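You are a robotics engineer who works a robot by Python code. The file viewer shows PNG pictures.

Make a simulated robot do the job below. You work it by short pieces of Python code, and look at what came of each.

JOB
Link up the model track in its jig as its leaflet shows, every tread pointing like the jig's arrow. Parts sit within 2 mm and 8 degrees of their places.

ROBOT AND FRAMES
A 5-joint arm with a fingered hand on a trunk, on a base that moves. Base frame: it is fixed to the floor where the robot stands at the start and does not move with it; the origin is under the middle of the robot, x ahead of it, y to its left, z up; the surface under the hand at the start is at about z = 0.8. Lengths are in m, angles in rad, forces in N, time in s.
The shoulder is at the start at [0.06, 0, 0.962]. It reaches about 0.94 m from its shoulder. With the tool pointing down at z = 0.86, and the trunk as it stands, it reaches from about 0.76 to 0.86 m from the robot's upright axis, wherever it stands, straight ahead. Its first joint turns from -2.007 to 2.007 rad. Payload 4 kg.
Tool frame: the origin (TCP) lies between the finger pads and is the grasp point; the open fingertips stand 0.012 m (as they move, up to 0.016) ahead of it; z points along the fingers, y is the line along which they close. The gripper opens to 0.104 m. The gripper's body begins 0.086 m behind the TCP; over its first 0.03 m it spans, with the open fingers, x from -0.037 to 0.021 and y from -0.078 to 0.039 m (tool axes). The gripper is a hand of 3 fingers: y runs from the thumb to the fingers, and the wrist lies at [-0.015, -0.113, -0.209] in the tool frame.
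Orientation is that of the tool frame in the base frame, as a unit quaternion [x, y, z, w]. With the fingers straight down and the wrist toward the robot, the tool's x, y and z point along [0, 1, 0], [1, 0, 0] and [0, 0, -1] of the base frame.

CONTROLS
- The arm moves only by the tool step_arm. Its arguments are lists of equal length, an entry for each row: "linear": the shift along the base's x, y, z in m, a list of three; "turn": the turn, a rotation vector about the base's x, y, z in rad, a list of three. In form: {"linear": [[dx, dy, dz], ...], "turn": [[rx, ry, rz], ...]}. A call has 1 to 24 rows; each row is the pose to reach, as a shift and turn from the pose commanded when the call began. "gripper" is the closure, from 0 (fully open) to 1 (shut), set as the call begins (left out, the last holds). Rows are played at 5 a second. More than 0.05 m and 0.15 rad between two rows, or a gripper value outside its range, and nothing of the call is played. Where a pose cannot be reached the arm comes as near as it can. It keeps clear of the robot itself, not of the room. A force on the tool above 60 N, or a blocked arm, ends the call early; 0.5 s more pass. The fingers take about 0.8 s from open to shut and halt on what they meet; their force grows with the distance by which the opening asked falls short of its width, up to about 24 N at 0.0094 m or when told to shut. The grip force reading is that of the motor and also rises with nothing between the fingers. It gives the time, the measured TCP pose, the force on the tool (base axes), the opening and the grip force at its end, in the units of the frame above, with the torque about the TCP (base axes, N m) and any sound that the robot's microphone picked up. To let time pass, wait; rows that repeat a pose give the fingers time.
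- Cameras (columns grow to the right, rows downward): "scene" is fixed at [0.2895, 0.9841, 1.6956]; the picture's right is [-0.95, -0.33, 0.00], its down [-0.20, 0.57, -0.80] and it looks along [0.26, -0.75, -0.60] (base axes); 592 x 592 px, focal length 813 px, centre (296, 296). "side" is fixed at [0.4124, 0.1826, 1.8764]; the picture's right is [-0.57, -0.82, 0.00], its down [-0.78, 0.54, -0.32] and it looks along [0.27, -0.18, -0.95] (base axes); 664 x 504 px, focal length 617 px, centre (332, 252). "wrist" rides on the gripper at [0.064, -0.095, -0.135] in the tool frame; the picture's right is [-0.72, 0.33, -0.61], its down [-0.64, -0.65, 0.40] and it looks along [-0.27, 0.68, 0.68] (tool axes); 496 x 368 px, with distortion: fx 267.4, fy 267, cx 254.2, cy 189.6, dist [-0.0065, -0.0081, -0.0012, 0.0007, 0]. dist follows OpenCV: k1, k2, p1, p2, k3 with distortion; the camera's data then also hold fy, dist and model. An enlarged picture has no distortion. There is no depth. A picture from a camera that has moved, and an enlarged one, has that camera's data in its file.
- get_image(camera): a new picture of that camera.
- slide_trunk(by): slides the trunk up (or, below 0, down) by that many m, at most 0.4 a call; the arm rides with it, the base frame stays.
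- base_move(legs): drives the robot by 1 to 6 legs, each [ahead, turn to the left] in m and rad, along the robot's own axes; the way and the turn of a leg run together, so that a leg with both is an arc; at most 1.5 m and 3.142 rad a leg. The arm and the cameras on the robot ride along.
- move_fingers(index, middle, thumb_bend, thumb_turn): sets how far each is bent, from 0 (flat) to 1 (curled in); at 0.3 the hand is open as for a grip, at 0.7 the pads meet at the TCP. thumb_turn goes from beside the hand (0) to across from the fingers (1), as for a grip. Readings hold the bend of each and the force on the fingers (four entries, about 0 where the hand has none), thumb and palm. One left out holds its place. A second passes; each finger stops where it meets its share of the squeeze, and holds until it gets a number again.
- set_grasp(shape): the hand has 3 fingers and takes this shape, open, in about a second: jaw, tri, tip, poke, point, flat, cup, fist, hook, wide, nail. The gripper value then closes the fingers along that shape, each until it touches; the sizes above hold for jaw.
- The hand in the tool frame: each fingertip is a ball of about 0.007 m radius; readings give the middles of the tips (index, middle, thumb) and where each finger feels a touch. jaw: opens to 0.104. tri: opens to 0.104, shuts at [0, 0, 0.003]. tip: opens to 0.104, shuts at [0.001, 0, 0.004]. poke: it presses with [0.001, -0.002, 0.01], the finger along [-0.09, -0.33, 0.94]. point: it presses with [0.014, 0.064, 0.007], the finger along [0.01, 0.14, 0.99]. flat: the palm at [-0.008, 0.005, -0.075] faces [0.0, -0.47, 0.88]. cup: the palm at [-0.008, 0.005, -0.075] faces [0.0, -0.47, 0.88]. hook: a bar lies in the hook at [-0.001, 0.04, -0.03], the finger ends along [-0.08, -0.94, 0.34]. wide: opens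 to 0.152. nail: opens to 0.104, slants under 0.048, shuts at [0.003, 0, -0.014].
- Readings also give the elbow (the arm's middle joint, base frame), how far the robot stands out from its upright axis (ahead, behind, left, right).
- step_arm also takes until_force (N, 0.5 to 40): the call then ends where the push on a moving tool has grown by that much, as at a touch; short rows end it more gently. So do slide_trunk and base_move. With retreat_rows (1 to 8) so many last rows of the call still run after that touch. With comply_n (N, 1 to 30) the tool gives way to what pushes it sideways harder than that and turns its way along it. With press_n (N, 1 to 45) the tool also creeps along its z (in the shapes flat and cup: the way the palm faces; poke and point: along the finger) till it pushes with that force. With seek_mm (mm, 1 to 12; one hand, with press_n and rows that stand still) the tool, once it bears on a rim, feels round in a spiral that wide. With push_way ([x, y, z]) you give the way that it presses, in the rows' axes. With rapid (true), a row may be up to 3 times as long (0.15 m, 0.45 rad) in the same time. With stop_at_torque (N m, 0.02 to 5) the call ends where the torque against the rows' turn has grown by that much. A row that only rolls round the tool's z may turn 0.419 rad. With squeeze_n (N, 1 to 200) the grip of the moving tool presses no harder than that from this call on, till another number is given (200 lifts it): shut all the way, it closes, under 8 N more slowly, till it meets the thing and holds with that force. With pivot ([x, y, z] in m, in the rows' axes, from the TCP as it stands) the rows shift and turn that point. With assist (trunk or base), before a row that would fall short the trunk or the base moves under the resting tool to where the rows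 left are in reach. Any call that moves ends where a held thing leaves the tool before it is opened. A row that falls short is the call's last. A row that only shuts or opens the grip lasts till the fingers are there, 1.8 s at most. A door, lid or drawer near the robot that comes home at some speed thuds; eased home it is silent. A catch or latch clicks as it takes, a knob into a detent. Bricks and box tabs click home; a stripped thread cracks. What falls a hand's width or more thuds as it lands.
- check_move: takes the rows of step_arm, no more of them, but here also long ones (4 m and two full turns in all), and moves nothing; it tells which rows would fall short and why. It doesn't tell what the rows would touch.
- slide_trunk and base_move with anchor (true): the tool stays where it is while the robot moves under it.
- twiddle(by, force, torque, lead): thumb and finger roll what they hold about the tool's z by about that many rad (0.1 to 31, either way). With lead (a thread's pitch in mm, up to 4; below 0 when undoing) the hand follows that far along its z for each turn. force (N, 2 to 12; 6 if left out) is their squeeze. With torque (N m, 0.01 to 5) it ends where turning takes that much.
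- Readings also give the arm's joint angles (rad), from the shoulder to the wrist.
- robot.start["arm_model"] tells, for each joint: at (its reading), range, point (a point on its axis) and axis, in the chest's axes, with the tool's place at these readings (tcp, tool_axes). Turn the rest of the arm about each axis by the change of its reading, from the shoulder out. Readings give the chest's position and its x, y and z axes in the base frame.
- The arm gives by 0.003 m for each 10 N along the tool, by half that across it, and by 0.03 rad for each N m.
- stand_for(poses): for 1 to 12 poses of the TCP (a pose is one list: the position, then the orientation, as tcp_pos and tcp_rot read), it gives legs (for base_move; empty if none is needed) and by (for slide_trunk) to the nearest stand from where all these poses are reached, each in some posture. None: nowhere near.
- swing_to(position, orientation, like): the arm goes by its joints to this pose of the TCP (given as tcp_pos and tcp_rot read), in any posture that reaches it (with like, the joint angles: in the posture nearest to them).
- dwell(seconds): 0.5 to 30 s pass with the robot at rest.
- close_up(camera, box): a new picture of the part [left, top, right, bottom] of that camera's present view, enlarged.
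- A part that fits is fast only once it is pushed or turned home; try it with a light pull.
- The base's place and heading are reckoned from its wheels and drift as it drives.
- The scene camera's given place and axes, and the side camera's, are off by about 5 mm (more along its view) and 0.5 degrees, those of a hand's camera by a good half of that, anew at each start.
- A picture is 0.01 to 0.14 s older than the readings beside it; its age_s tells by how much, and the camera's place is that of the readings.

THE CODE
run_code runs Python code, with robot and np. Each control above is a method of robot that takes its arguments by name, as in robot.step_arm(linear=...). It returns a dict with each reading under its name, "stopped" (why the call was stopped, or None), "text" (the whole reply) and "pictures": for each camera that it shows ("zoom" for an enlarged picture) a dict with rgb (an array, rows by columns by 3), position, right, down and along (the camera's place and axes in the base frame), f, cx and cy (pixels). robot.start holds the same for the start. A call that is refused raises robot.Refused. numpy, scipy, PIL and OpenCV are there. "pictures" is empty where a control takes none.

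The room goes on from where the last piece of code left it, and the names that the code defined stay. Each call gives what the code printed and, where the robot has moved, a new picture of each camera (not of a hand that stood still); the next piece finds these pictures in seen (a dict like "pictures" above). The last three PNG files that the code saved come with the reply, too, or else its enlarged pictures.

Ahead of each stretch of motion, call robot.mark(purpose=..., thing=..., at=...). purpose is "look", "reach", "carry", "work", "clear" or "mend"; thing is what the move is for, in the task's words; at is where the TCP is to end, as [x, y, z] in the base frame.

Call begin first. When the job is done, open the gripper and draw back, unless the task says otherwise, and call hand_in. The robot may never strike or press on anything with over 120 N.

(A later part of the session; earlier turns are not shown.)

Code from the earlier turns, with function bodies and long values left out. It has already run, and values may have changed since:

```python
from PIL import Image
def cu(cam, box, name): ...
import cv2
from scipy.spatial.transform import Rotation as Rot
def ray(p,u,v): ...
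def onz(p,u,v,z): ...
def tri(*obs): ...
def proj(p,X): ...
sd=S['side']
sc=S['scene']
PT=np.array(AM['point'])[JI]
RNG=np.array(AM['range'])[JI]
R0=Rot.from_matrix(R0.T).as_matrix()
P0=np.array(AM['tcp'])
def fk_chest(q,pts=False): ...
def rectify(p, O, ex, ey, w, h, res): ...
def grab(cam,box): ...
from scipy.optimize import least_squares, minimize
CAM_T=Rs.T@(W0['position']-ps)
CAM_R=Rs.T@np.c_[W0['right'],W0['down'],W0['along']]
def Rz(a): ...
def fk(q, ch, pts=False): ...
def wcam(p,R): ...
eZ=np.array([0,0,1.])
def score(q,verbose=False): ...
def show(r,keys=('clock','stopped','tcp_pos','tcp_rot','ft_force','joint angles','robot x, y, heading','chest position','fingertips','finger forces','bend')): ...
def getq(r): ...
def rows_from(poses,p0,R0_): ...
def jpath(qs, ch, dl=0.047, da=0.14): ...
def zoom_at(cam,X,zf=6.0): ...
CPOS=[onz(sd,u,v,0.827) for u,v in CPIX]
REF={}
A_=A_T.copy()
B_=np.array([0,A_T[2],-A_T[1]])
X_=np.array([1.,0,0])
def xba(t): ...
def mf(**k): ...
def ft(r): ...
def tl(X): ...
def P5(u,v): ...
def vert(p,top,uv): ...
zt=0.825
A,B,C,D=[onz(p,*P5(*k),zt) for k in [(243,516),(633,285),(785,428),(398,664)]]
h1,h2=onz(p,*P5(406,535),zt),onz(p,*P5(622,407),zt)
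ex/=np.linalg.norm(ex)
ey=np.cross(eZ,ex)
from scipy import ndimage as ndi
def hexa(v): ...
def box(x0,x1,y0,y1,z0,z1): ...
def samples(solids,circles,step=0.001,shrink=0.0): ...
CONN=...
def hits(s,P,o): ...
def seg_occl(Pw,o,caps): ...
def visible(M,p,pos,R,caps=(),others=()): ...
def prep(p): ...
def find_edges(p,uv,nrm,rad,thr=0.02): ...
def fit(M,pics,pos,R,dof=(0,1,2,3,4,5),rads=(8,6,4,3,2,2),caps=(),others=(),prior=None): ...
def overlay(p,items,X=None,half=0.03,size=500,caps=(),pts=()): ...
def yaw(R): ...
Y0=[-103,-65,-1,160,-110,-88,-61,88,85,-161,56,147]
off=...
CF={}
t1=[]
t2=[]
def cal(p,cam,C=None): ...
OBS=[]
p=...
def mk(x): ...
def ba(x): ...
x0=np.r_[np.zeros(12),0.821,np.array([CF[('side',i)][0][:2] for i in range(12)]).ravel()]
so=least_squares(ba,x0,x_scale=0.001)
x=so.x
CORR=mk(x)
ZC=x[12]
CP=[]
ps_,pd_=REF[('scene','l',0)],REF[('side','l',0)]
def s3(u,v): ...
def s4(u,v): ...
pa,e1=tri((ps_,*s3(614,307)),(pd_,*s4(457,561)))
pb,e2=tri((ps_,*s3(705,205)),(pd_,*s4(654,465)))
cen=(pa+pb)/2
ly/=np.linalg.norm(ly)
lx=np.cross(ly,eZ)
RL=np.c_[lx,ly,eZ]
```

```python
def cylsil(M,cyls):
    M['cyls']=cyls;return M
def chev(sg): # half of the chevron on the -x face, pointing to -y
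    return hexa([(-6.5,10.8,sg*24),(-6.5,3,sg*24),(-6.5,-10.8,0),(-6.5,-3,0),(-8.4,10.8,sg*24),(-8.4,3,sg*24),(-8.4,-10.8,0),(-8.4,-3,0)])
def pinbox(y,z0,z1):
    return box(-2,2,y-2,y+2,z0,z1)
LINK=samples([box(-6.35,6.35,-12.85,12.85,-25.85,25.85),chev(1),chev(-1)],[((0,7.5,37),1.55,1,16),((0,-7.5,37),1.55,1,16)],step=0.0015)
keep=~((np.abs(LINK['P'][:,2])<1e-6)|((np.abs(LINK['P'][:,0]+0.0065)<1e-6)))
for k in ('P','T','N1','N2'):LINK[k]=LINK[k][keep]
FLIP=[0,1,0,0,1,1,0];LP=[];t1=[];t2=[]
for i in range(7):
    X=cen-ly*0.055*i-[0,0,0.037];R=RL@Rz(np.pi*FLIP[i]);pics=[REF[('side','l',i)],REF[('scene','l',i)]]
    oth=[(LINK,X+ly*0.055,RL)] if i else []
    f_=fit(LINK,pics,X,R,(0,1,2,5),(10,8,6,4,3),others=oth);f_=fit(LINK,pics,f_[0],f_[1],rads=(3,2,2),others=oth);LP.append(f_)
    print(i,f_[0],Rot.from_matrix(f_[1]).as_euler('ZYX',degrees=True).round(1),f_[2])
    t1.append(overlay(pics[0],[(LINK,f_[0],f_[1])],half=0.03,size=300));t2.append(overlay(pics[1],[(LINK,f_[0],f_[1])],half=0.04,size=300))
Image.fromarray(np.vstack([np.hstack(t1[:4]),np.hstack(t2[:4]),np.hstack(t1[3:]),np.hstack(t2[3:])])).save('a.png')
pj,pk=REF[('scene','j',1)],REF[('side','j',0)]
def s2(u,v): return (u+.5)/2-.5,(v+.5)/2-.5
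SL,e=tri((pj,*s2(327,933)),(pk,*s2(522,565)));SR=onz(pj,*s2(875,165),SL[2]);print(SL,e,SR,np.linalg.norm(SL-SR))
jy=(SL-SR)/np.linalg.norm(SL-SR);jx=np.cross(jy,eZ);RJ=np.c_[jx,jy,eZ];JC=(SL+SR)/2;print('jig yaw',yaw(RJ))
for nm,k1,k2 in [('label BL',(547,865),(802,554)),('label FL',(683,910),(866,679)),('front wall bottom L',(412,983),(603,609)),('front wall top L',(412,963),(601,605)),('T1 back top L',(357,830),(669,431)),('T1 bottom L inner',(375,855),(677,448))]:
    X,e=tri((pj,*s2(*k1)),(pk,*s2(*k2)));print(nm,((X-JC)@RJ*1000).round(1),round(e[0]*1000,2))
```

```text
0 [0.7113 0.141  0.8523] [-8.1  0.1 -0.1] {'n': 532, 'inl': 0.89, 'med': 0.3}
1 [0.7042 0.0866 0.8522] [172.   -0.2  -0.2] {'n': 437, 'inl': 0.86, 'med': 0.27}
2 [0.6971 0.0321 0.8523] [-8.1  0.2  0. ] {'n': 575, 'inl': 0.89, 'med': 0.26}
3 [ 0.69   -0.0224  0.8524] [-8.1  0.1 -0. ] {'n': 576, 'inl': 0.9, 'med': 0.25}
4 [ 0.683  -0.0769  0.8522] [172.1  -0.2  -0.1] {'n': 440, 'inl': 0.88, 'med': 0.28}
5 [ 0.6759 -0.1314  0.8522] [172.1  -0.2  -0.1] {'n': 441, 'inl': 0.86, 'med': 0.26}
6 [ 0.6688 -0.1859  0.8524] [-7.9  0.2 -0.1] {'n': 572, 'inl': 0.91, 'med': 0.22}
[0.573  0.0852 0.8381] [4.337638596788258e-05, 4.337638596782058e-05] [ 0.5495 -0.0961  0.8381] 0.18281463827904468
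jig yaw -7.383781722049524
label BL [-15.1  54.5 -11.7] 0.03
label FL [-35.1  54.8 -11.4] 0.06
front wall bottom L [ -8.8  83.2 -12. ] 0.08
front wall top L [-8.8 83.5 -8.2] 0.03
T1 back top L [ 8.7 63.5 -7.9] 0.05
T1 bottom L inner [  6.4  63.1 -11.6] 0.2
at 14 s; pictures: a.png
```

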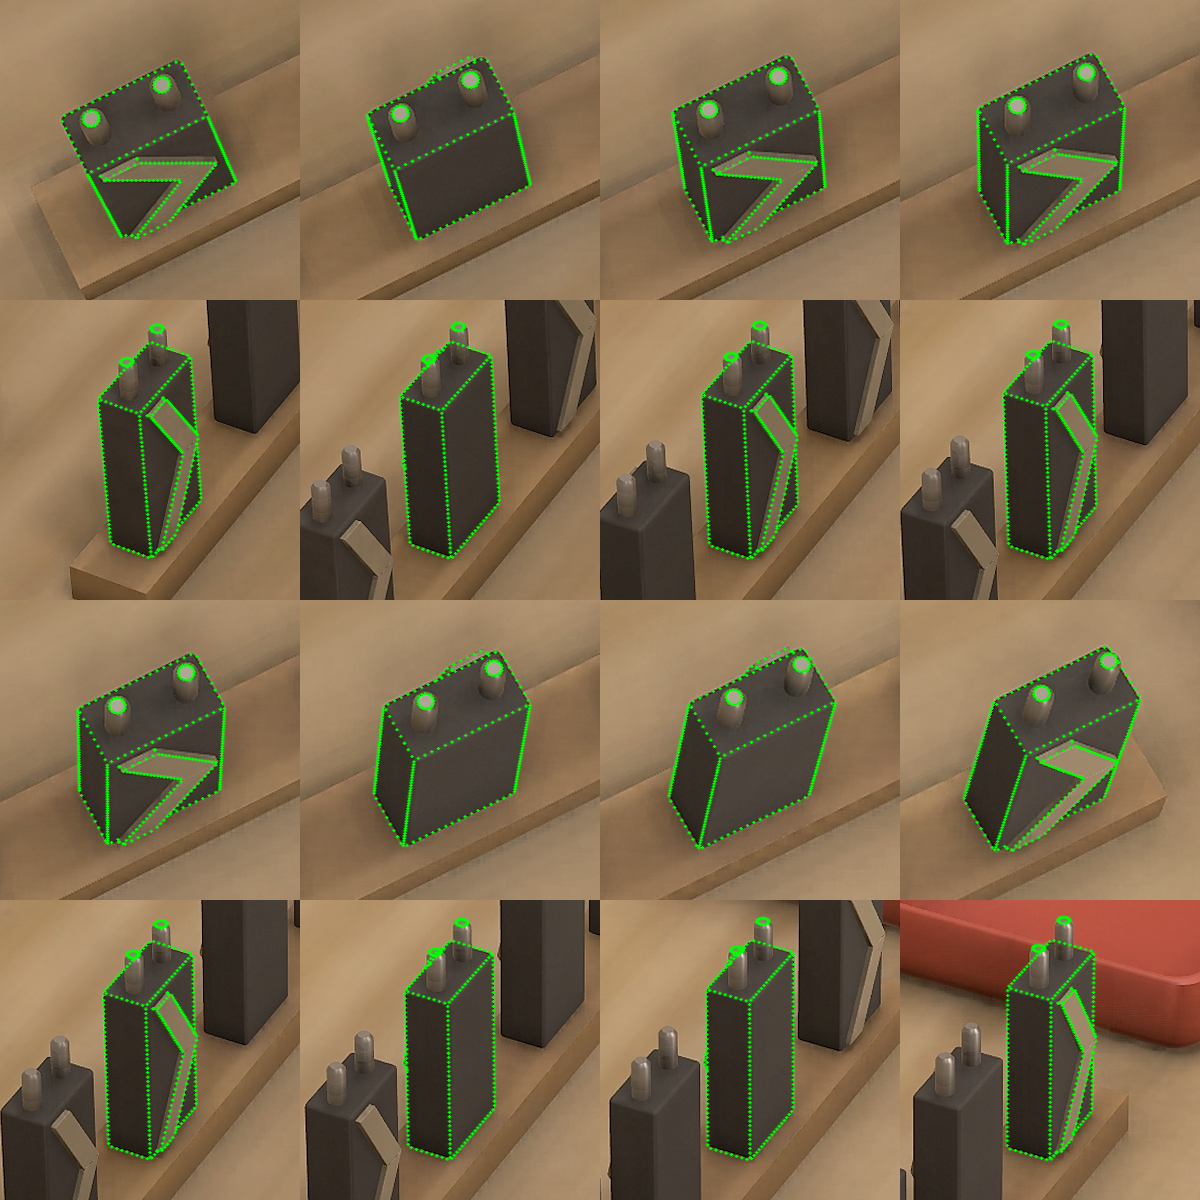

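```python
def T3(x,b,a): return (x*X_+b*B_+a*A_)/1000
R_TO=np.c_[B_,X_,-A_]            # part axes in the tool frame (part x along b, z up)
WR=R0.T@(PT[3]-P0)
def ik(p,R,ch,qs,pt=np.zeros(3),wr=0.05):
    def f(q):
        pp,RR=fk(q,ch);return np.r_[pp+RR@pt-p,wr*Rot.from_matrix(RR@R.T).as_rotvec()]
    lo=RNG[:,0]+0.004;lo[2]=0.24;hi=RNG[:,1]-0.004
    so=least_squares(f,np.clip(qs,lo+1e-4,hi-1e-4),bounds=(lo,hi),xtol=1e-10,ftol=1e-12,gtol=1e-12)
    return so.x,np.linalg.norm(so.fun[:3]),np.linalg.norm(so.fun[3:])/wr
def seed(p,R,ch,pt=np.zeros(3)):
    w=p-R@pt+R@WR;sh=np.array(ch[:3])+Rz(ch[3])@[0.06,0,0];d=w-sh
    az=np.arctan2(d[1],d[0]);q1=-(az-ch[3]);rr=np.hypot(d[0],d[1]);L=min(np.hypot(rr,d[2]),0.695)
    l1,l2=0.3415,0.3566;g=np.arccos((L*L-l1*l1-l2*l2)/(2*l1*l2));al=np.arctan2(l2*np.sin(g),l1+l2*np.cos(g))
    q2=np.arctan2(rr,d[2])-al-0.11;q4=g+0.215;a=R@A_;q6=np.arctan2(a[0]*np.cos(az)+a[1]*np.sin(az),a[2])%(2*np.pi)-q2-q4
    _,Rq=fk(np.array([q1,q2,q4,q6,0]),ch);q7=Rot.from_matrix(Rq.T@R).as_rotvec()@A_
    return np.array([q1,q2,q4,q6,q7])
def IK(p,R,ch,pt=np.zeros(3),wr=0.05): return ik(p,R,ch,seed(p,R,ch,pt),pt,wr)
G_CONN=T3(16,-13.5,2)
CH2=[0.155,-0.010,1.06,-0.1176]
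for i in range(12):
    Rw=Rz(np.radians(yaw(CP[i][1])))@R_TO.T
    q,e,er=IK(CP[i][0],Rw,CH2,G_CONN);print(i,q,round(e*1000,1),round(np.degrees(er),1))
POCK=[JC+RJ@[0,0.07-0.028*k,-0.006] for k in range(6)]
for k in (0,5): print('pocket',k,IK(POCK[k],RJ@R_TO.T,CH2,G_CONN))
```

```text
0 [0.3904 0.4662 2.1539 0.5214 1.3095] 0.0 0.0
1 [0.462  0.4404 2.2023 0.4987 0.5628] 0.0 0.0
2 [ 0.4656  0.4534  2.1781  0.51   -0.5608] 0.0 0.0
3 [0.5159 0.4786 2.1305 0.5324 2.8596] 0.0 0.0
4 [0.1238 0.7779 1.5557 0.8079 1.6788] 0.0 0.0
5 [-0.2713  0.7855  1.5409  0.8151  1.6995] 0.0 0.0
6 [0.2087 1.2603 0.615  1.2663 0.7405] 0.0 0.0
7 [ 0.0122  1.4508  0.24    1.28   -1.6998] 1.8 10.0
8 [ 0.2567  1.4609  0.24    1.1506 -1.9236] 3.1 17.1
9 [0.4223 1.4571 0.24   1.3846 2.2666] 0.6 3.4
10 [ 0.3833  1.4511  0.24    1.4378 -1.4636] 0.1 0.7
11 [-0.9247  0.5489  1.9966  0.5959 -1.7595] 0.0 0.0
pocket 0 (array([-0.2269,  0.4504,  2.1276,  0.5635,  0.2381]), np.float64(1.928710383552299e-12), np.float64(4.422750900217327e-05))
pocket 5 (array([ 0.1259,  0.4336,  2.1582,  0.5497, -0.1148]), np.float64(9.690238829674712e-13), np.float64(4.4873256878758074e-05))
at 14 s; pictures: none, as the robot has not moved
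```

```python
L1,O1,L2,O2=np.hypot(0.0374,0.3394),np.arctan2(0.0374,0.3394),np.hypot(0.0373,0.3546),np.arctan2(-0.0373,0.3546)
def q2s(q):
    t1=q[1]+O1;t2=q[1]+q[2]+O2
    return np.array([q[0],L1*np.sin(t1)+L2*np.sin(t2),L1*np.cos(t1)+L2*np.cos(t2),q[1]+q[2]+q[3],q[4]])
def s2q(s):
    L=np.hypot(s[1],s[2]);g=np.arccos(np.clip((L*L-L1*L1-L2*L2)/(2*L1*L2),-1,1));al=np.arctan2(L2*np.sin(g),L1+L2*np.cos(g))
    t1=np.arctan2(s[1],s[2])-al;q2=t1-O1;q4=t1+g-O2-q2
    return np.array([s[0],q2,q4,s[3]-q2-q4,s[4]])
def spath(keys,blend=0.3,dl=0.045,da=0.14,ease=True,slow_end=None):
    K=[np.array(k,float) for k in keys];pts=[K[0]]
    def ln(a,b): return np.linalg.norm((b-a)*[0.5,1,1,0.25,0.06])
    cur=K[0]
    for i in range(1,len(K)):
        if i<len(K)-1:
            la,lb=ln(K[i-1],K[i]),ln(K[i],K[i+1]);d=min(blend*min(la,lb),0.04)
            a=K[i]+(K[i-1]-K[i])*d/max(la,1e-9);b=K[i]+(K[i+1]-K[i])*d/max(lb,1e-9)
            pts+=[cur+(a-cur)*t for t in np.linspace(0,1,41)[1:]]
            pts+=[(1-t)**2*a+2*t*(1-t)*K[i]+t*t*b for t in np.linspace(0,1,13)[1:]];cur=b
        else: pts+=[cur+(K[i]-cur)*t for t in np.linspace(0,1,41)[1:]]
    pts=np.array(pts);Pz=[fk_chest(s2q(s)) for s in pts]
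    dp=np.array([np.linalg.norm(b[0]-a[0]) for a,b in zip(Pz[:-1],Pz[1:])]);dr=np.array([Rot.from_matrix(b[1]@a[1].T).magnitude() for a,b in zip(Pz[:-1],Pz[1:])])
    cl=np.cumsum(dp)-dp/2;rem=dp.sum()-cl
    lim=np.minimum(dl,np.minimum(0.012+0.7*cl,0.006+0.5*rem)) if ease else np.full(len(dp),dl)
    ds=np.maximum(dp/lim,dr/da)+1e-9;s=np.r_[0,np.cumsum(ds)];n=max(1,int(np.ceil(s[-1]-1e-3)))
    return [s2q(np.array([np.interp(t,s,pts[:,j]) for j in range(5)])) for t in np.linspace(0,s[-1],n+1)[1:]]
LOG=[]
def play(qs,**kw):
    global QC,last
    for i0 in range(0,len(qs),24):
        part=qs[i0:i0+24];p0,Rr=fk(QC,CHO);lin,turn=rows_from([fk(q,CHO) for q in part],p0,Rr)
        last=robot.step_arm(linear=lin,turn=turn,**kw);LOG.append((part[-1].copy(),list(CHO),last))
        if last['stopped']:
            print('STOPPED',last['stopped']);QC=IK(np.array(last['tcp_pos']),Rot.from_quat(last['tcp_rot']).as_matrix(),CHO)[0];break
        QC=part[-1].copy()
    p,R=fk(QC,CHO);Rm=Rot.from_quat(last['tcp_rot']).as_matrix()
    print('t',last['clock'],'rows',len(qs),'meas-cmd mm',((np.array(last['tcp_pos'])-p)*1000).round(1),'mrad',(Rot.from_matrix(Rm@R.T).as_rotvec()*1000).round(0),'dq',((getq(last)-QC)*1000).round(0),'F',last['ft_force'],'fing',last['finger forces'])
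    return last
robot.mark(purpose='reach',thing='connector',at=[0.602,-0.183,0.86])
r=robot.base_move(legs=[[0.02,0]]);show(r);print(r['chest axes'])
p,R=fk(getq(r),[0,0,0,-0.1176]);print('chest from tcp',np.array(r['tcp_pos'])-p, Rot.from_matrix(Rot.from_quat(r['tcp_rot']).as_matrix()@R.T).as_rotvec())
```

```text
{'clock': 15.6, 'stopped': None, 'tcp_pos': [0.8818, 0.1542, 1.1995], 'tcp_rot': [0.945, -0.05, 0.033, -0.321], 'ft_force': [0.9, -0.6, 0.0], 'joint angles': [-0.328, 0.983, 0.0, 0.508, 0.0, 1.618, 1.899], 'robot x, y, heading': [0.1562, -0.0093, -0.115], 'chest position': [0.1576, -0.0105, 1.2113], 'fingertips': [[0.0054, -0.004, -0.0049], [-0.0103, -0.014, -0.0299], [0.0328, 0.005, -0.0067]], 'finger forces': [0.0, 0.0, 0.0, 0.0, 0.0, 0.0], 'bend': [0.75, 0.86, 0.82, 0.83]}
[[0.993, -0.1183, -0.0011], [0.1183, 0.993, -0.0003], [0.0011, 0.0002, 1.0]]
chest from tcp [ 0.1563 -0.0101  1.2113] [0.0005 0.0005 0.0021]
at 16 s; pictures: scene, wrist, side
```

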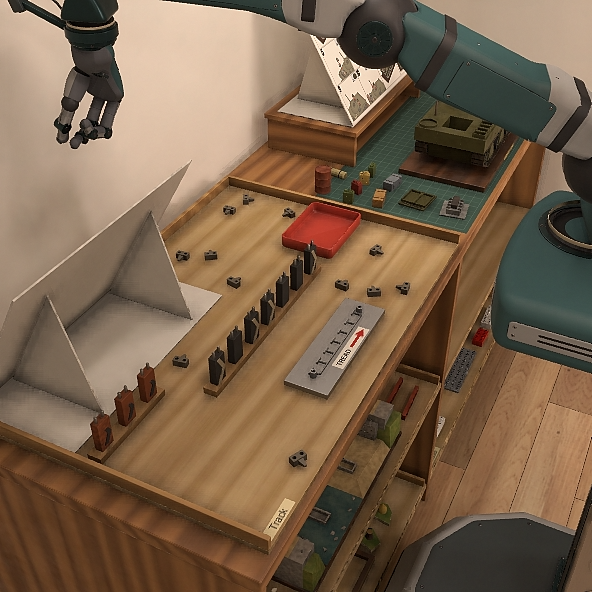

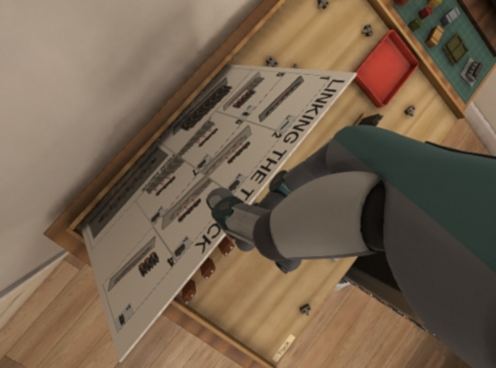

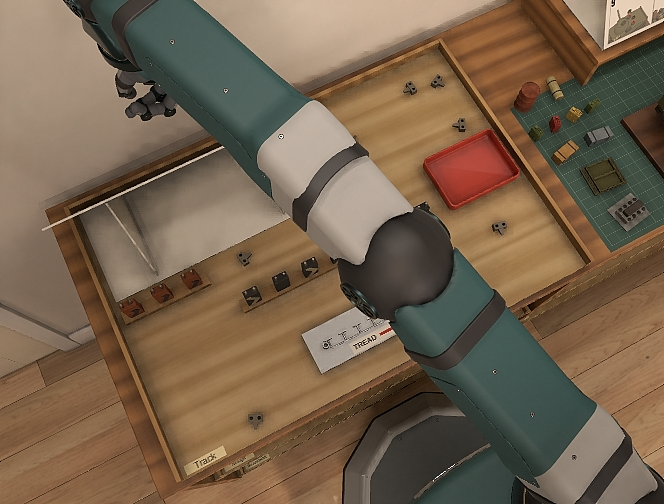

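```python
CHO=[0.1563,-0.0101,1.2113,-0.1165];QC=getq(r)
CHW=[0.1563,-0.0101,1.0613,-0.1165]
Rw=Rz(np.radians(yaw(CP[0][1])))@R_TO.T
qg=IK(CP[0][0]+[0,0,0.045],Rw,CHW,G_CONN)[0]
s0=q2s(QC);s2_=q2s(qg);s1=(s0+s2_)/2;s1[2]=s0[2]-0.03
qs=spath([s0,s1,s2_]);print([fk(q,CHO)[0].round(3) for q in qs])
robot.mark(purpose='reach',thing='connector',at=fk(qg,CHW)[0].tolist())
r=play(qs,squeeze_n=8)
r=robot.slide_trunk(by=-0.15);show(r);CHO[2]-=0.15
r=robot.move_fingers(index=0.735,middle=0.83,thumb_bend=0.75,thumb_turn=0.84);ft(r)
```

```text
[array([0.877, 0.139, 1.198]), array([0.866, 0.108, 1.194]), array([0.848, 0.069, 1.189]), array([0.828, 0.03 , 1.184]), array([ 0.805, -0.006,  1.178]), array([ 0.779, -0.041,  1.172]), array([ 0.751, -0.072,  1.159]), array([ 0.724, -0.097,  1.136]), array([ 0.696, -0.12 ,  1.112]), array([ 0.667, -0.14 ,  1.086]), array([ 0.636, -0.157,  1.061]), array([ 0.613, -0.168,  1.041]), array([ 0.598, -0.173,  1.029]), array([ 0.589, -0.177,  1.022]), array([ 0.583, -0.179,  1.017])]
t 19.1 rows 15 meas-cmd mm [-0.6 -0.9  1.9] mrad [-2. -1. -1.] dq [ 1. -3.  3. -4.  3.] F [0.2, -0.1, 0.4] fing [0.0, 0.0, 0.1, 0.1, 0.1, 0.0]
{'clock': 21.5, 'stopped': None, 'tcp_pos': [0.5824, -0.1796, 0.869], 'tcp_rot': [0.941, -0.118, 0.041, -0.314], 'ft_force': [-0.9, 0.6, 0.1], 'joint angles': [0.394, 0.353, 0.0, 2.154, 0.0, 0.632, 1.311], 'robot x, y, heading': [0.1562, -0.0093, -0.113], 'chest position': [0.1565, -0.011, 1.0616], 'fingertips': [[0.0054, -0.004, -0.0049], [-0.0103, -0.014, -0.0299], [0.0332, 0.0037, -0.0068]], 'finger forces': [0.0, 0.1, 0.0, 0.1, 0.0, 0.0], 'bend': [0.75, 0.86, 0.81, 0.83]}
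bend [0.73, 0.83, 0.77, 0.87] forces [0.1, 0.0, 0.0, 0.1, 0.0, 0.0] None 22.8
[[  6.5   0.   -0.2   6.5   0.1  -0.2]
 [-10.3 -12.1 -23.3 -10.3   4.4 -25.9]
 [ 25.3   2.   -3.2  25.3   3.5  -1.4]]
at 23 s; pictures: scene, wrist, side
```

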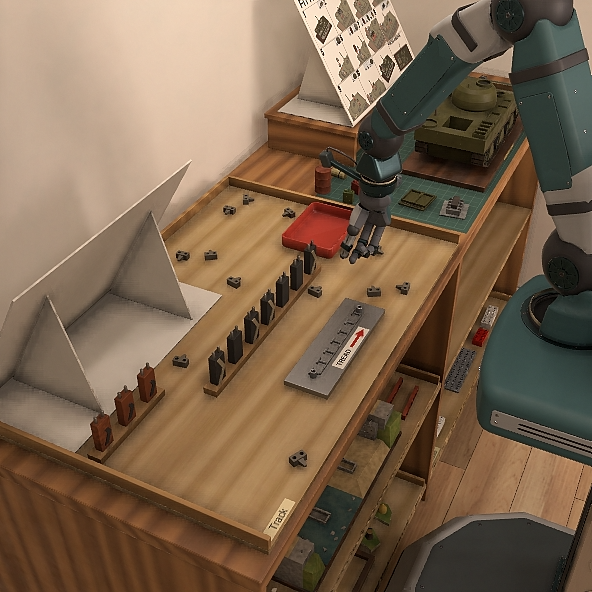

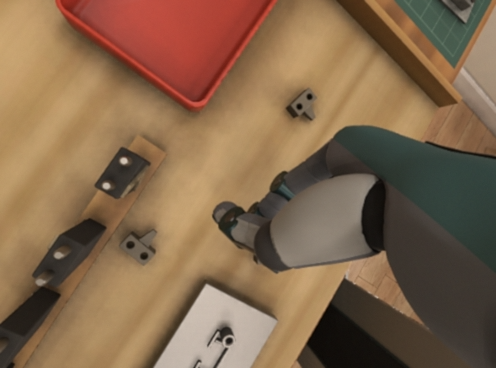

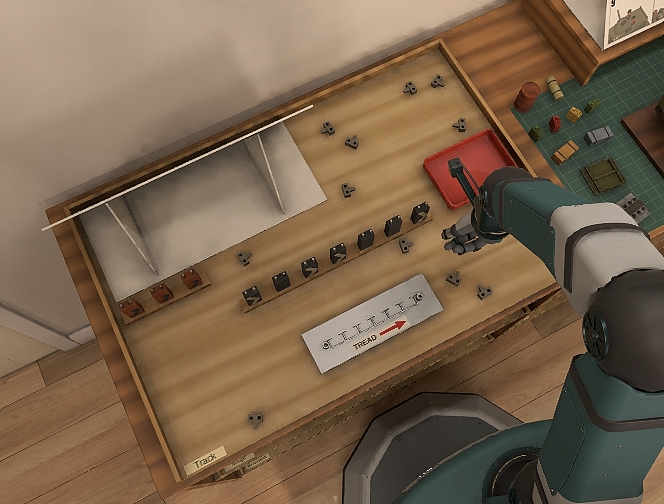

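```python
def Z(cam,X,zf=6.0): return cal(zoom_at(cam,X,zf),cam)
def both(X): return [Z('side',X),Z('scene',X)]
sdc=cal(sd,'side');scc=cal(sc,'scene')
def find_conn(X,y0=None,pics=None,span=0.004):
    pics=pics or both(X);best=None
    for yy in ([y0-10,y0,y0+10] if y0 is not None else range(0,360,20)):
        for dx in (-span,0,span):
            for dy in (-span,0,span):
                f_=fit(CONN,pics,np.array(X)+[dx,dy,0],Rz(np.radians(yy)),(0,1,5),(10,6,3,2))
                if best is None or f_[2]['inl']*f_[2]['n']>best[2]['inl']*best[2]['n']:best=f_
    return best,pics
X=onz(sdc,405,245,0.823);X[2]=ZC
f_,pics=find_conn(X,-104);print(f_[0],yaw(f_[1]),f_[2],'was',CP[0][0]);CP[0]=f_
for i in range(1,12):
    g=fit(CONN,both(CP[i][0]),CP[i][0],CP[i][1],(0,1,5),(4,3,2));print(i,((g[0]-CP[i][0])*1000).round(1),round(yaw(g[1])-yaw(CP[i][1]),1),g[2])
Image.fromarray(np.hstack([overlay(p,[(CONN,f_[0],f_[1])],half=0.05,size=600) for p in pics])).save('a.png')
r=robot.dwell(seconds=0.5);ft(r)
pt=np.array(r['tcp_pos']);Rt=Rot.from_quat(r['tcp_rot']).as_matrix()
def tipsW(r,p,R): return np.array(r['fingertips'])@R.T+p
pw,Rw_=fk(QC,CHW);tw=tipsW(r,pw,Rw_);pics=both(pw)
Image.fromarray(np.hstack([overlay(p,[],X=tw.mean(0),half=0.045,size=700,pts=[(t,0.0075) for t in tw]) for p in pics])).save('b.png')
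```

```text
[ 0.6423 -0.135   0.8201] -108.7644632113191 {'n': 436, 'inl': 0.92, 'med': 0.29} was [ 0.6018 -0.1695  0.8201]
1 [-0.  0.  0.] 0.1 {'n': 391, 'inl': 0.89, 'med': 0.34}
2 [-0. -0.  0.] -0.0 {'n': 456, 'inl': 0.87, 'med': 0.25}
3 [ 0.1 -0.3  0. ] -0.2 {'n': 243, 'inl': 0.76, 'med': 0.4}
4 [0. 0. 0.] -0.1 {'n': 439, 'inl': 0.93, 'med': 0.24}
5 [-0.  0.  0.] -0.0 {'n': 449, 'inl': 0.89, 'med': 0.23}
6 [ 0. -0.  0.] -0.1 {'n': 404, 'inl': 0.92, 'med': 0.22}
7 [0. 0. 0.] 0.1 {'n': 480, 'inl': 0.91, 'med': 0.23}
8 [ 0. -0.  0.] -0.0 {'n': 482, 'inl': 0.95, 'med': 0.26}
9 [ 0. -0.  0.] 0.0 {'n': 472, 'inl': 0.88, 'med': 0.24}
10 [-0. -0.  0.] -0.0 {'n': 473, 'inl': 0.95, 'med': 0.24}
11 [ 0. -0.  0.] -0.1 {'n': 483, 'inl': 0.9, 'med': 0.28}
bend [0.73, 0.83, 0.75, 0.88] forces [0.1, 0.1, 0.1, 0.0, 0.0, 0.1] None 23.3
[[  6.5   0.   -0.2   6.5   0.1  -0.2]
 [-10.3 -12.1 -23.3 -10.3   4.4 -25.9]
 [ 22.6   0.5   0.2  22.6   0.3   0.5]]
at 23 s; pictures: scene, wrist, side, a.png, b.png
```

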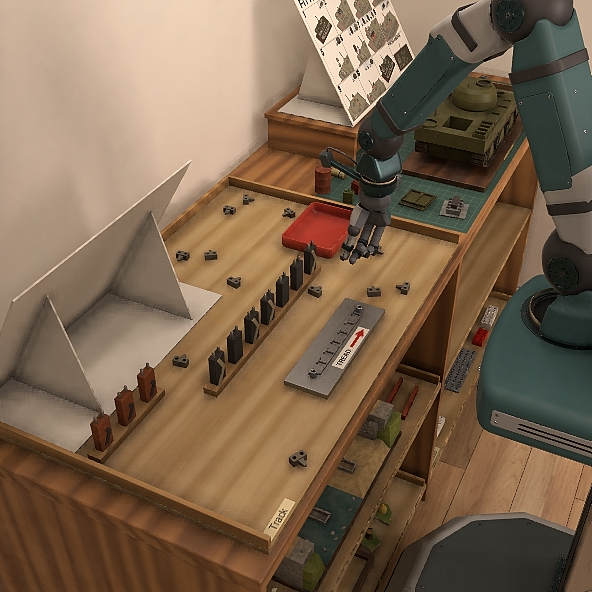

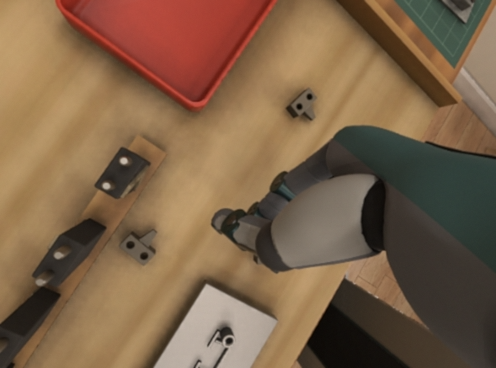

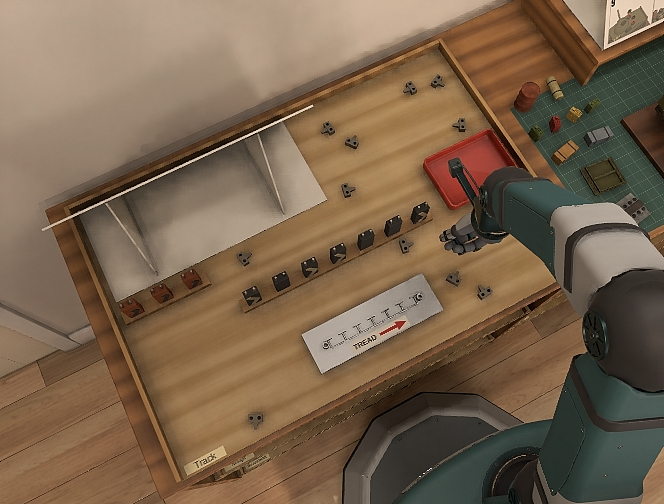

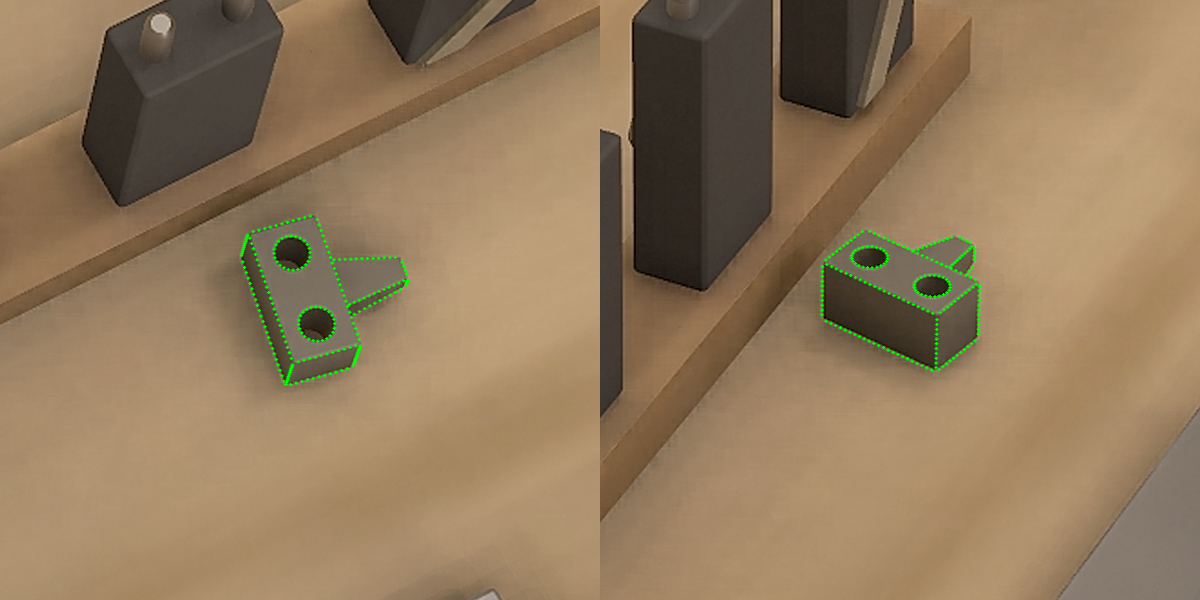

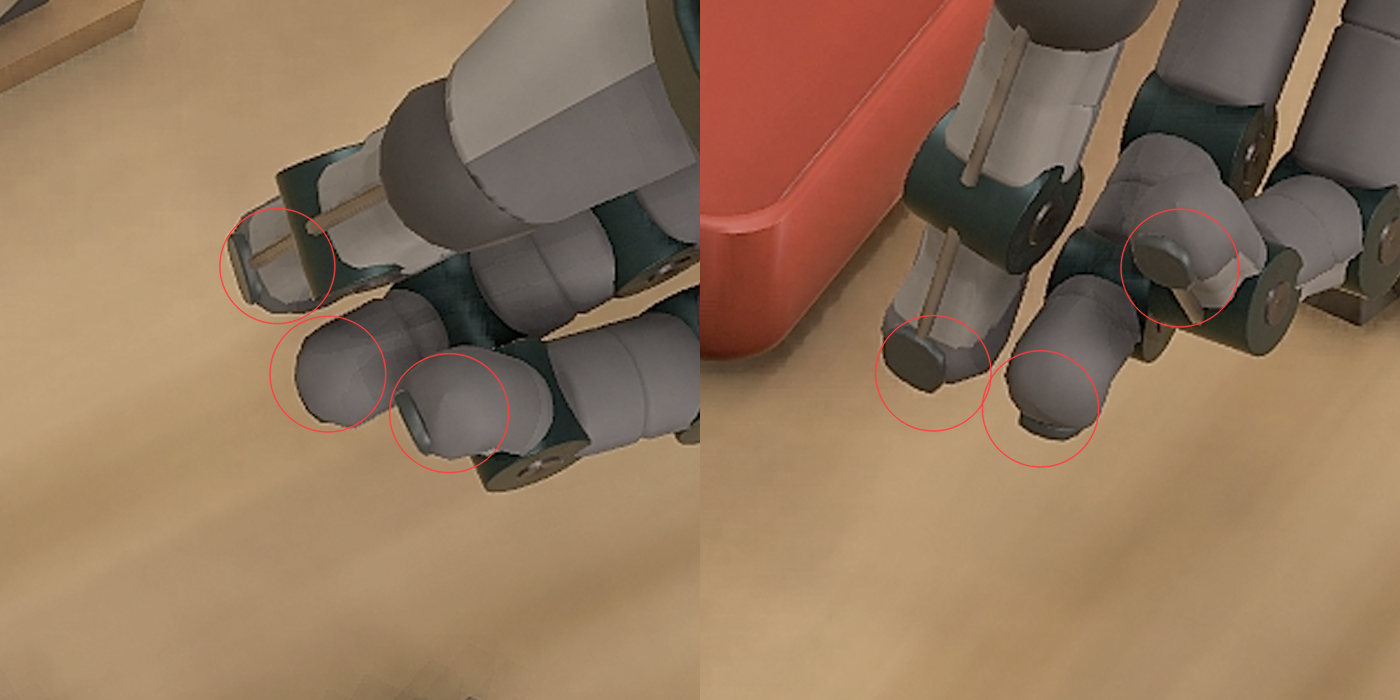

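```python
def fit_ball(pics,c0,arcs,rad=0.0068,rr=(14,8,4,3),free_r=True):
    c=np.array(c0,float)
    for R_ in rr:
        obs=[]
        for p,(a0,a1) in zip(pics,arcs):
            uv=proj(p,c)[0];k=p['f']/((c-p['position'])@p['along']);an=np.radians(np.linspace(a0,a1,30));n=np.c_[np.cos(an),np.sin(an)]
            q=uv+n*rad*k;s,ok,wg=find_edges(p,q,n,R_);obs.append((p,(q+n*s[:,None])[ok],k))
        def res(x): return np.concatenate([np.linalg.norm(q-proj(p,c+x[:3]*1e-3),axis=1)-(rad+(x[3]*1e-3 if free_r else 0))*k for p,q,k in obs])
        so=least_squares(res,np.zeros(4),loss='cauchy',f_scale=0.7);c=c+so.x[:3]*1e-3;rad+=so.x[3]*1e-3*free_r
    return c,rad,np.median(np.abs(so.fun))
def ov2px(p,X,half,size,u,v):
    u0,v0=proj(p,X)[0];hp=half*p['f']/((X-p['position'])@p['along']);k=size/(2*hp);return (u-size/2)/k+u0,(v-size/2)/k+v0
Xc=tw.mean(0)
c0,e=tri((pics[0],*ov2px(pics[0],Xc,0.045,700,348,373)),(pics[1],*ov2px(pics[1],Xc,0.045,700,354,381)))
ci,ri,m=fit_ball(pics,c0,[(80,250),(-10,200)],rr=(4,3,2));print('index',(ci-tw[0])*1000,ri,m,e)
dW=ci-tw[0]
Image.fromarray(np.hstack([overlay(p,[],X=tw.mean(0),half=0.03,size=700,pts=[(t+dW,0.007) for t in tw]) for p in pics])).save('b.png')
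# wrist camera against known parts
w=robot.get_image(camera='wrist')['pictures']['wrist']
def wz(X,w,zf=4.0):
    u,v=proj(w,X)[0];bw,bh=496/zf,368/zf
    l=int(np.clip(u-bw/2,0,496-bw));t=int(np.clip(v-bh/2,0,368-bh));return grab('wrist',[l,t,l+int(bw),t+int(bh)])
tl_=[]
for M,(X,R,_) in [(CONN,CP[0]),(CONN,CP[3]),(LINK,LP[6]),(LINK,LP[5])]:
    p=wz(X-dW,w,3);tl_.append(overlay(p,[(M,X-dW,R)],half=0.03,size=400))
Image.fromarray(np.hstack(tl_)).save('a.png')
```

```text
index [-1.776  -0.9947  3.3378] 0.006842232625272518 0.43295719807286304 [0.00033417550030585553, 0.0003341755003056829]
at 23 s; pictures: b.png, a.png
```

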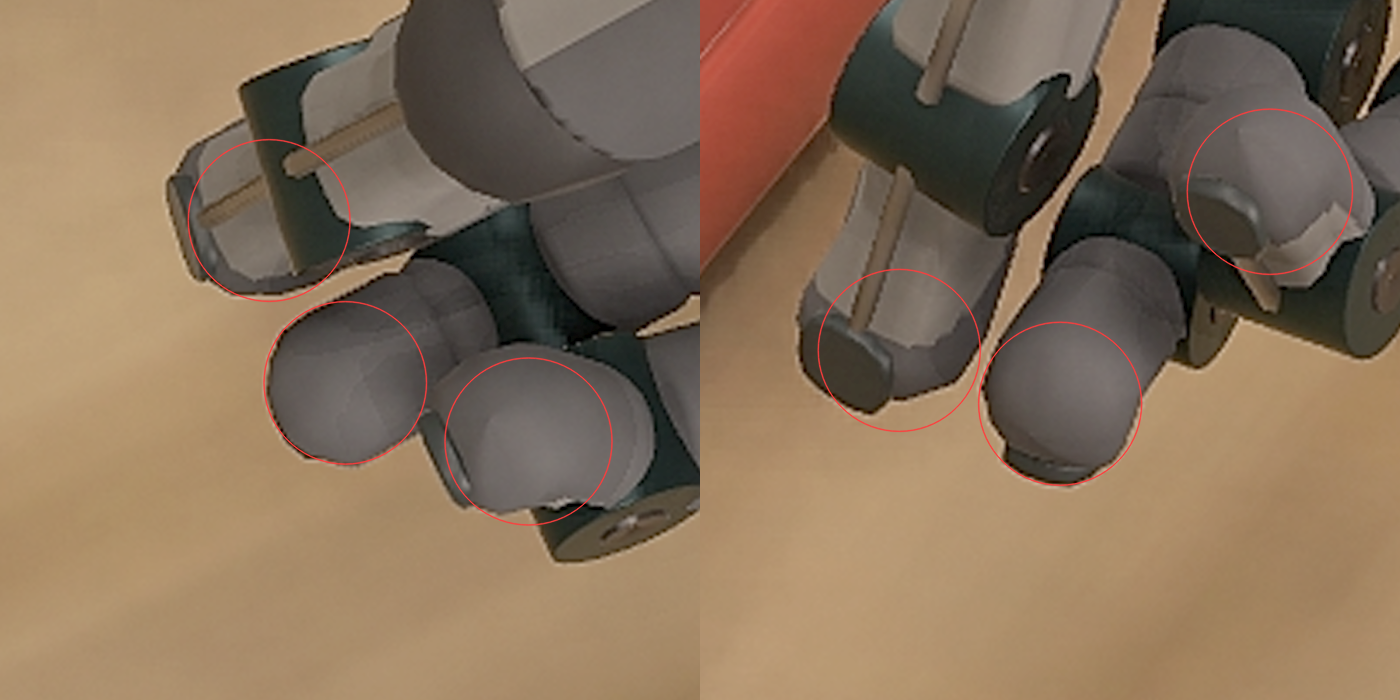

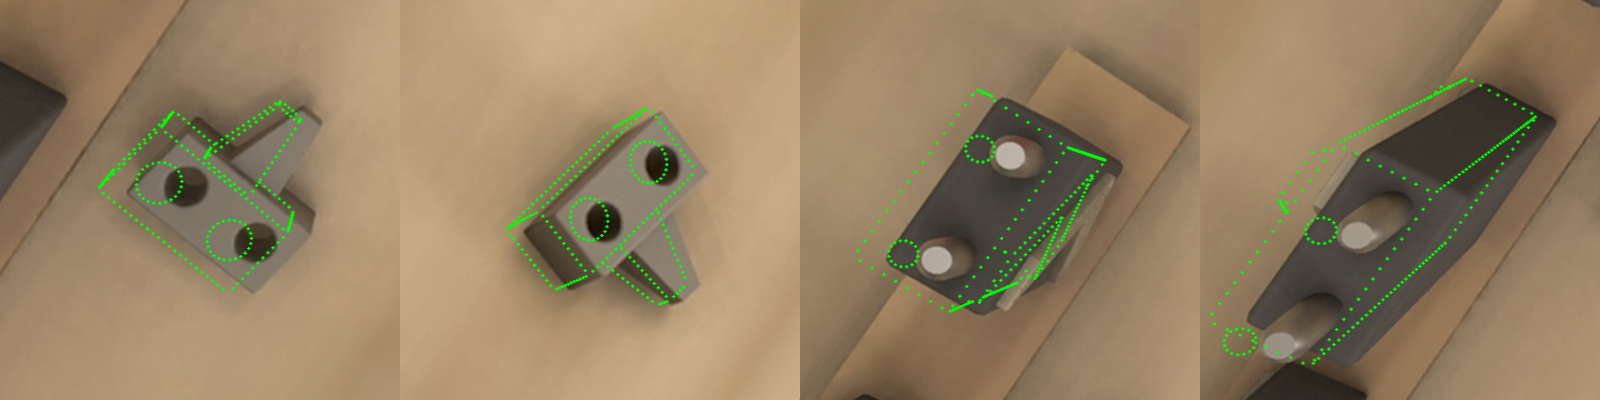

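```python
def rect_edges(x0,x1,y0,y1,z,step=3):
    P=[];T=[]
    for a,b in [((x0,y0),(x1,y0)),((x1,y0),(x1,y1)),((x1,y1),(x0,y1)),((x0,y1),(x0,y0))]:
        a=np.array([*a,z],float);b=np.array([*b,z],float);L=np.linalg.norm(b-a)
        for t in np.linspace(1.5/L,1-1.5/L,max(2,int(L/step))):P.append((a+(b-a)*t)/1000);T.append((b-a)/L)
    n=np.tile([0,0,1.],(len(P),1));return dict(P=np.array(P),T=np.array(T),N1=n,N2=n.copy(),solids=[])
def merge(Ms): return dict(**{k:np.vstack([M[k] for M in Ms]) for k in ('P','T','N1','N2')},solids=sum([M['solids'] for M in Ms],[]))
JP=[REF[(c_,'j',i)] for c_ in ('side','scene') for i in range(3)]
# offsets of single straight edges of the jig
def edge_off(a,b,nrm):
    a=np.array(a,float);b=np.array(b,float);P=np.array([a+(b-a)*t for t in np.linspace(0.05,0.95,40)])/1000;T=(b-a)/np.linalg.norm(b-a);out=[]
    for p in JP:
        Pw=P@RJ.T+JC;uv=proj(p,Pw);h,w_=p['rgb'].shape[:2];v=(uv[:,0]>8)&(uv[:,0]<w_-8)&(uv[:,1]>8)&(uv[:,1]<h-8)
        if v.sum()<8: continue
        t=proj(p,Pw+RJ@T*1e-4)-uv;t/=np.linalg.norm(t,axis=1)[:,None];n=np.c_[-t[:,1],t[:,0]];k=((proj(p,Pw+RJ@np.array(nrm)*1e-3)-uv)*n).sum(1)
        s,ok,_=find_edges(p,uv[v],n[v],5);out.append(round(float(np.median((s/k[v])[ok])),2))
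    return out
print('plate back',edge_off((37.5,-119,-12),(37.5,119,-12),(1,0,0)),'right',edge_off((-37,-119,-12),(37,-119,-12),(0,-1,0)),'left',edge_off((-37,119,-12),(37,119,-12),(0,1,0)),'front',edge_off((-37.5,-119,-12),(-37.5,119,-12),(-1,0,0)))
print('label back',edge_off((-15,-55,-11.7),(-15,55,-11.7),(1,0,0)),'front',edge_off((-35,-55,-11.7),(-35,55,-11.7),(-1,0,0)),'l',edge_off((-35,55,-11.7),(-15,55,-11.7),(0,1,0)),'r',edge_off((-35,-55,-11.7),(-15,-55,-11.7),(0,-1,0)))
print('front wall top outer',edge_off((-8.8,-83,-8),(-8.8,83,-8),(-1,0,0)))
```

```text
plate back [-0.17, -0.19, -0.21, -0.22, -0.23, -0.22] right [0.4, 0.37, 0.42] left [-0.07, 0.35, 0.34] front [0.15, 0.2, 0.21, 0.49, 0.52, 0.52]
label back [0.15, 0.13, 0.14, 0.12, 0.13, 0.13] front [-0.15, -0.13, -0.13, -0.1, -0.11, -0.11] l [-0.31, -0.31, -0.37, -0.35, -0.4] r [0.25, 0.25, 0.35, 0.34, 0.39]
front wall top outer [0.01, 0.03, 0.02, 0.03, 0.02, 0.02]
at 23 s; pictures: none, as the robot has not moved
```

```python
SOCK=samples([],[((0,s*91.5,-0.9),3.0,1,24) for s in (1,-1)]+[((0,s*91.5,-0.3),5.4,1,30) for s in (1,-1)])
f_=fit(SOCK,JP,JC,RJ,(0,1,5),(3,2,2));print('sockets',((f_[0]-JC)@RJ*1000).round(2),yaw(f_[1]),f_[2])
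JIG=merge([rect_edges(-34.88,-14.87,-55.3,54.65,-11.7),rect_edges(-37.7,37.3,-119.4,119.35,-12,4),SOCK])
Image.fromarray(np.hstack([overlay(p,[(SOCK,f_[0],f_[1]),(CONN,POCK[k],RJ)],X=JC+RJ@[0,s*0.08,0],half=0.025,size=400) for p,s,k in [(JP[0],1,0),(JP[3],1,0),(JP[2],-1,5),(JP[5],-1,5)]])).save('a.png')
for i in range(7): LP[i]=(LP[i][0],Rz(np.radians(-7.38)+np.pi*FLIP[i]),LP[i][2])
def placed(M,X,R): return dict(P=M['P']@R.T+X,T=M['T']@R.T,N1=M['N1']@R.T,N2=M['N2']@R.T,solids=[dict(s,N=s['N']@R.T,d=s['d']+(s['N']@R.T)@X) for s in M['solids']])
KNOWN={('c',i):(CONN,CP[i][0],Rz(np.radians(yaw(CP[i][1])))) for i in range(12)}
KNOWN.update({('l',i):(LINK,LP[i][0],LP[i][1]) for i in range(7)})
HM=np.zeros((368,496),np.uint8);cv2.fillPoly(HM,[np.array([(205,205),(228,192),(262,195),(275,170),(335,120),(496,140),(496,368),(460,368),(385,262),(300,275),(262,275),(212,232)])],1)
def wrist_pose(pt0,Rt0,nmax=5,dbg=None,rads=(16,10,6,4,3,2,2)):
    # pt0,Rt0: guess of the tool's world pose; gives the camera's world pose
    c0=pt0+Rt0@CAM_T;M0=Rt0@CAM_R;g=dict(position=c0,right=M0[:,0],down=M0[:,1],along=M0[:,2],f=267.4,cx=254.2,cy=189.6)
    cand=[(k,v[1]) for k,v in KNOWN.items()]+[(('j',s),JC+RJ@[x,s,-0.008]) for x,s in ((0,0.10),(0,-0.10),(-0.025,0.05),(-0.025,-0.05))]
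    C=[]
    for k,X in cand:
        u,v=proj(g,X)[0];d=np.linalg.norm(X-c0)
        if (X-c0)@g['along']>0.03 and 20<u<476 and 20<v<348 and HM[int(v),int(u)]==0 and d<0.42: C.append((k,X,u,v,d))
    C.sort(key=lambda t:t[4]);sel=C[:1]
    while len(sel)<min(nmax,len(C)):
        sel.append(max([c_ for c_ in C if not any(c_ is s for s in sel)],key=lambda c_:min(np.hypot(c_[2]-s[2],c_[3]-s[3]) for s in sel)/c_[4]))
    pics=[]
    for k,X,u,v,d in sel:
        bw=int(np.clip(267*(0.075 if k[0]!='c' else 0.055)/d*1.35,84,200));bh=int(bw*368/496)
        l=int(np.clip(u-bw/2,0,496-bw));t=int(np.clip(v-bh/2,0,368-bh));p=grab('wrist',[l,t,l+bw,t+bh])
        p=dict(p,position=c0,right=M0[:,0],down=M0[:,1],along=M0[:,2]);pics.append(p)
    Mall=merge([placed(M,X-c0,R) for k,(M,X,R) in KNOWN.items() if np.linalg.norm(X-c0)<0.45]+[placed(JIG,JC-c0,RJ)])
    uv=proj(g,Mall['P']+c0);ok=HM[np.clip(uv[:,1],0,367).astype(int),np.clip(uv[:,0],0,495).astype(int)]==0
    for k in ('P','T','N1','N2'):Mall[k]=Mall[k][ok]
    piv=M0[:,2]*0.18
    Mall=placed(Mall,-piv,np.eye(3))
    P_,R_,qual=fit(Mall,pics,c0+piv,np.eye(3),rads=rads)
    cw=R_.T@(c0-P_)+c0+piv;Mw=R_.T@M0
    if dbg: Image.fromarray(np.hstack([overlay(p,[(Mall,P_,R_)],X=R_@(s[1]-c0-piv)+P_,half=0.03,size=300) for p,s in zip(pics,sel)])).save(dbg)
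    return cw,Mw,dict(qual,used=[s[0] for s in sel])
dW=np.array([-1.3,-0.7,4.2])/1000
ptW=pw+dW;RtW=Rot.from_quat(r['tcp_rot']).as_matrix()
cw,Mw,qual=wrist_pose(ptW+[-0.003,0,0],RtW,dbg='b.png',rads=(24,16,10,6,4,3,2,2));print(qual)
print('mount',RtW.T@(cw-ptW),CAM_T,Rot.from_matrix((RtW.T@Mw)@CAM_R.T).as_rotvec())
```

```text
sockets [ 0.17 -0.31  0.  ] -7.417991421880507 {'n': 431, 'inl': 0.68, 'med': 0.47}
{'n': 1227, 'inl': 0.77, 'med': 0.42, 'used': [('l', 6), ('j', -0.1), ('c', 3), ('l', 5), ('c', 0)]}
mount [ 0.0671 -0.0967 -0.1336] [ 0.0655 -0.0946 -0.1351] [-0.0009  0.0003  0.0087]
at 23 s; pictures: a.png, b.png
```

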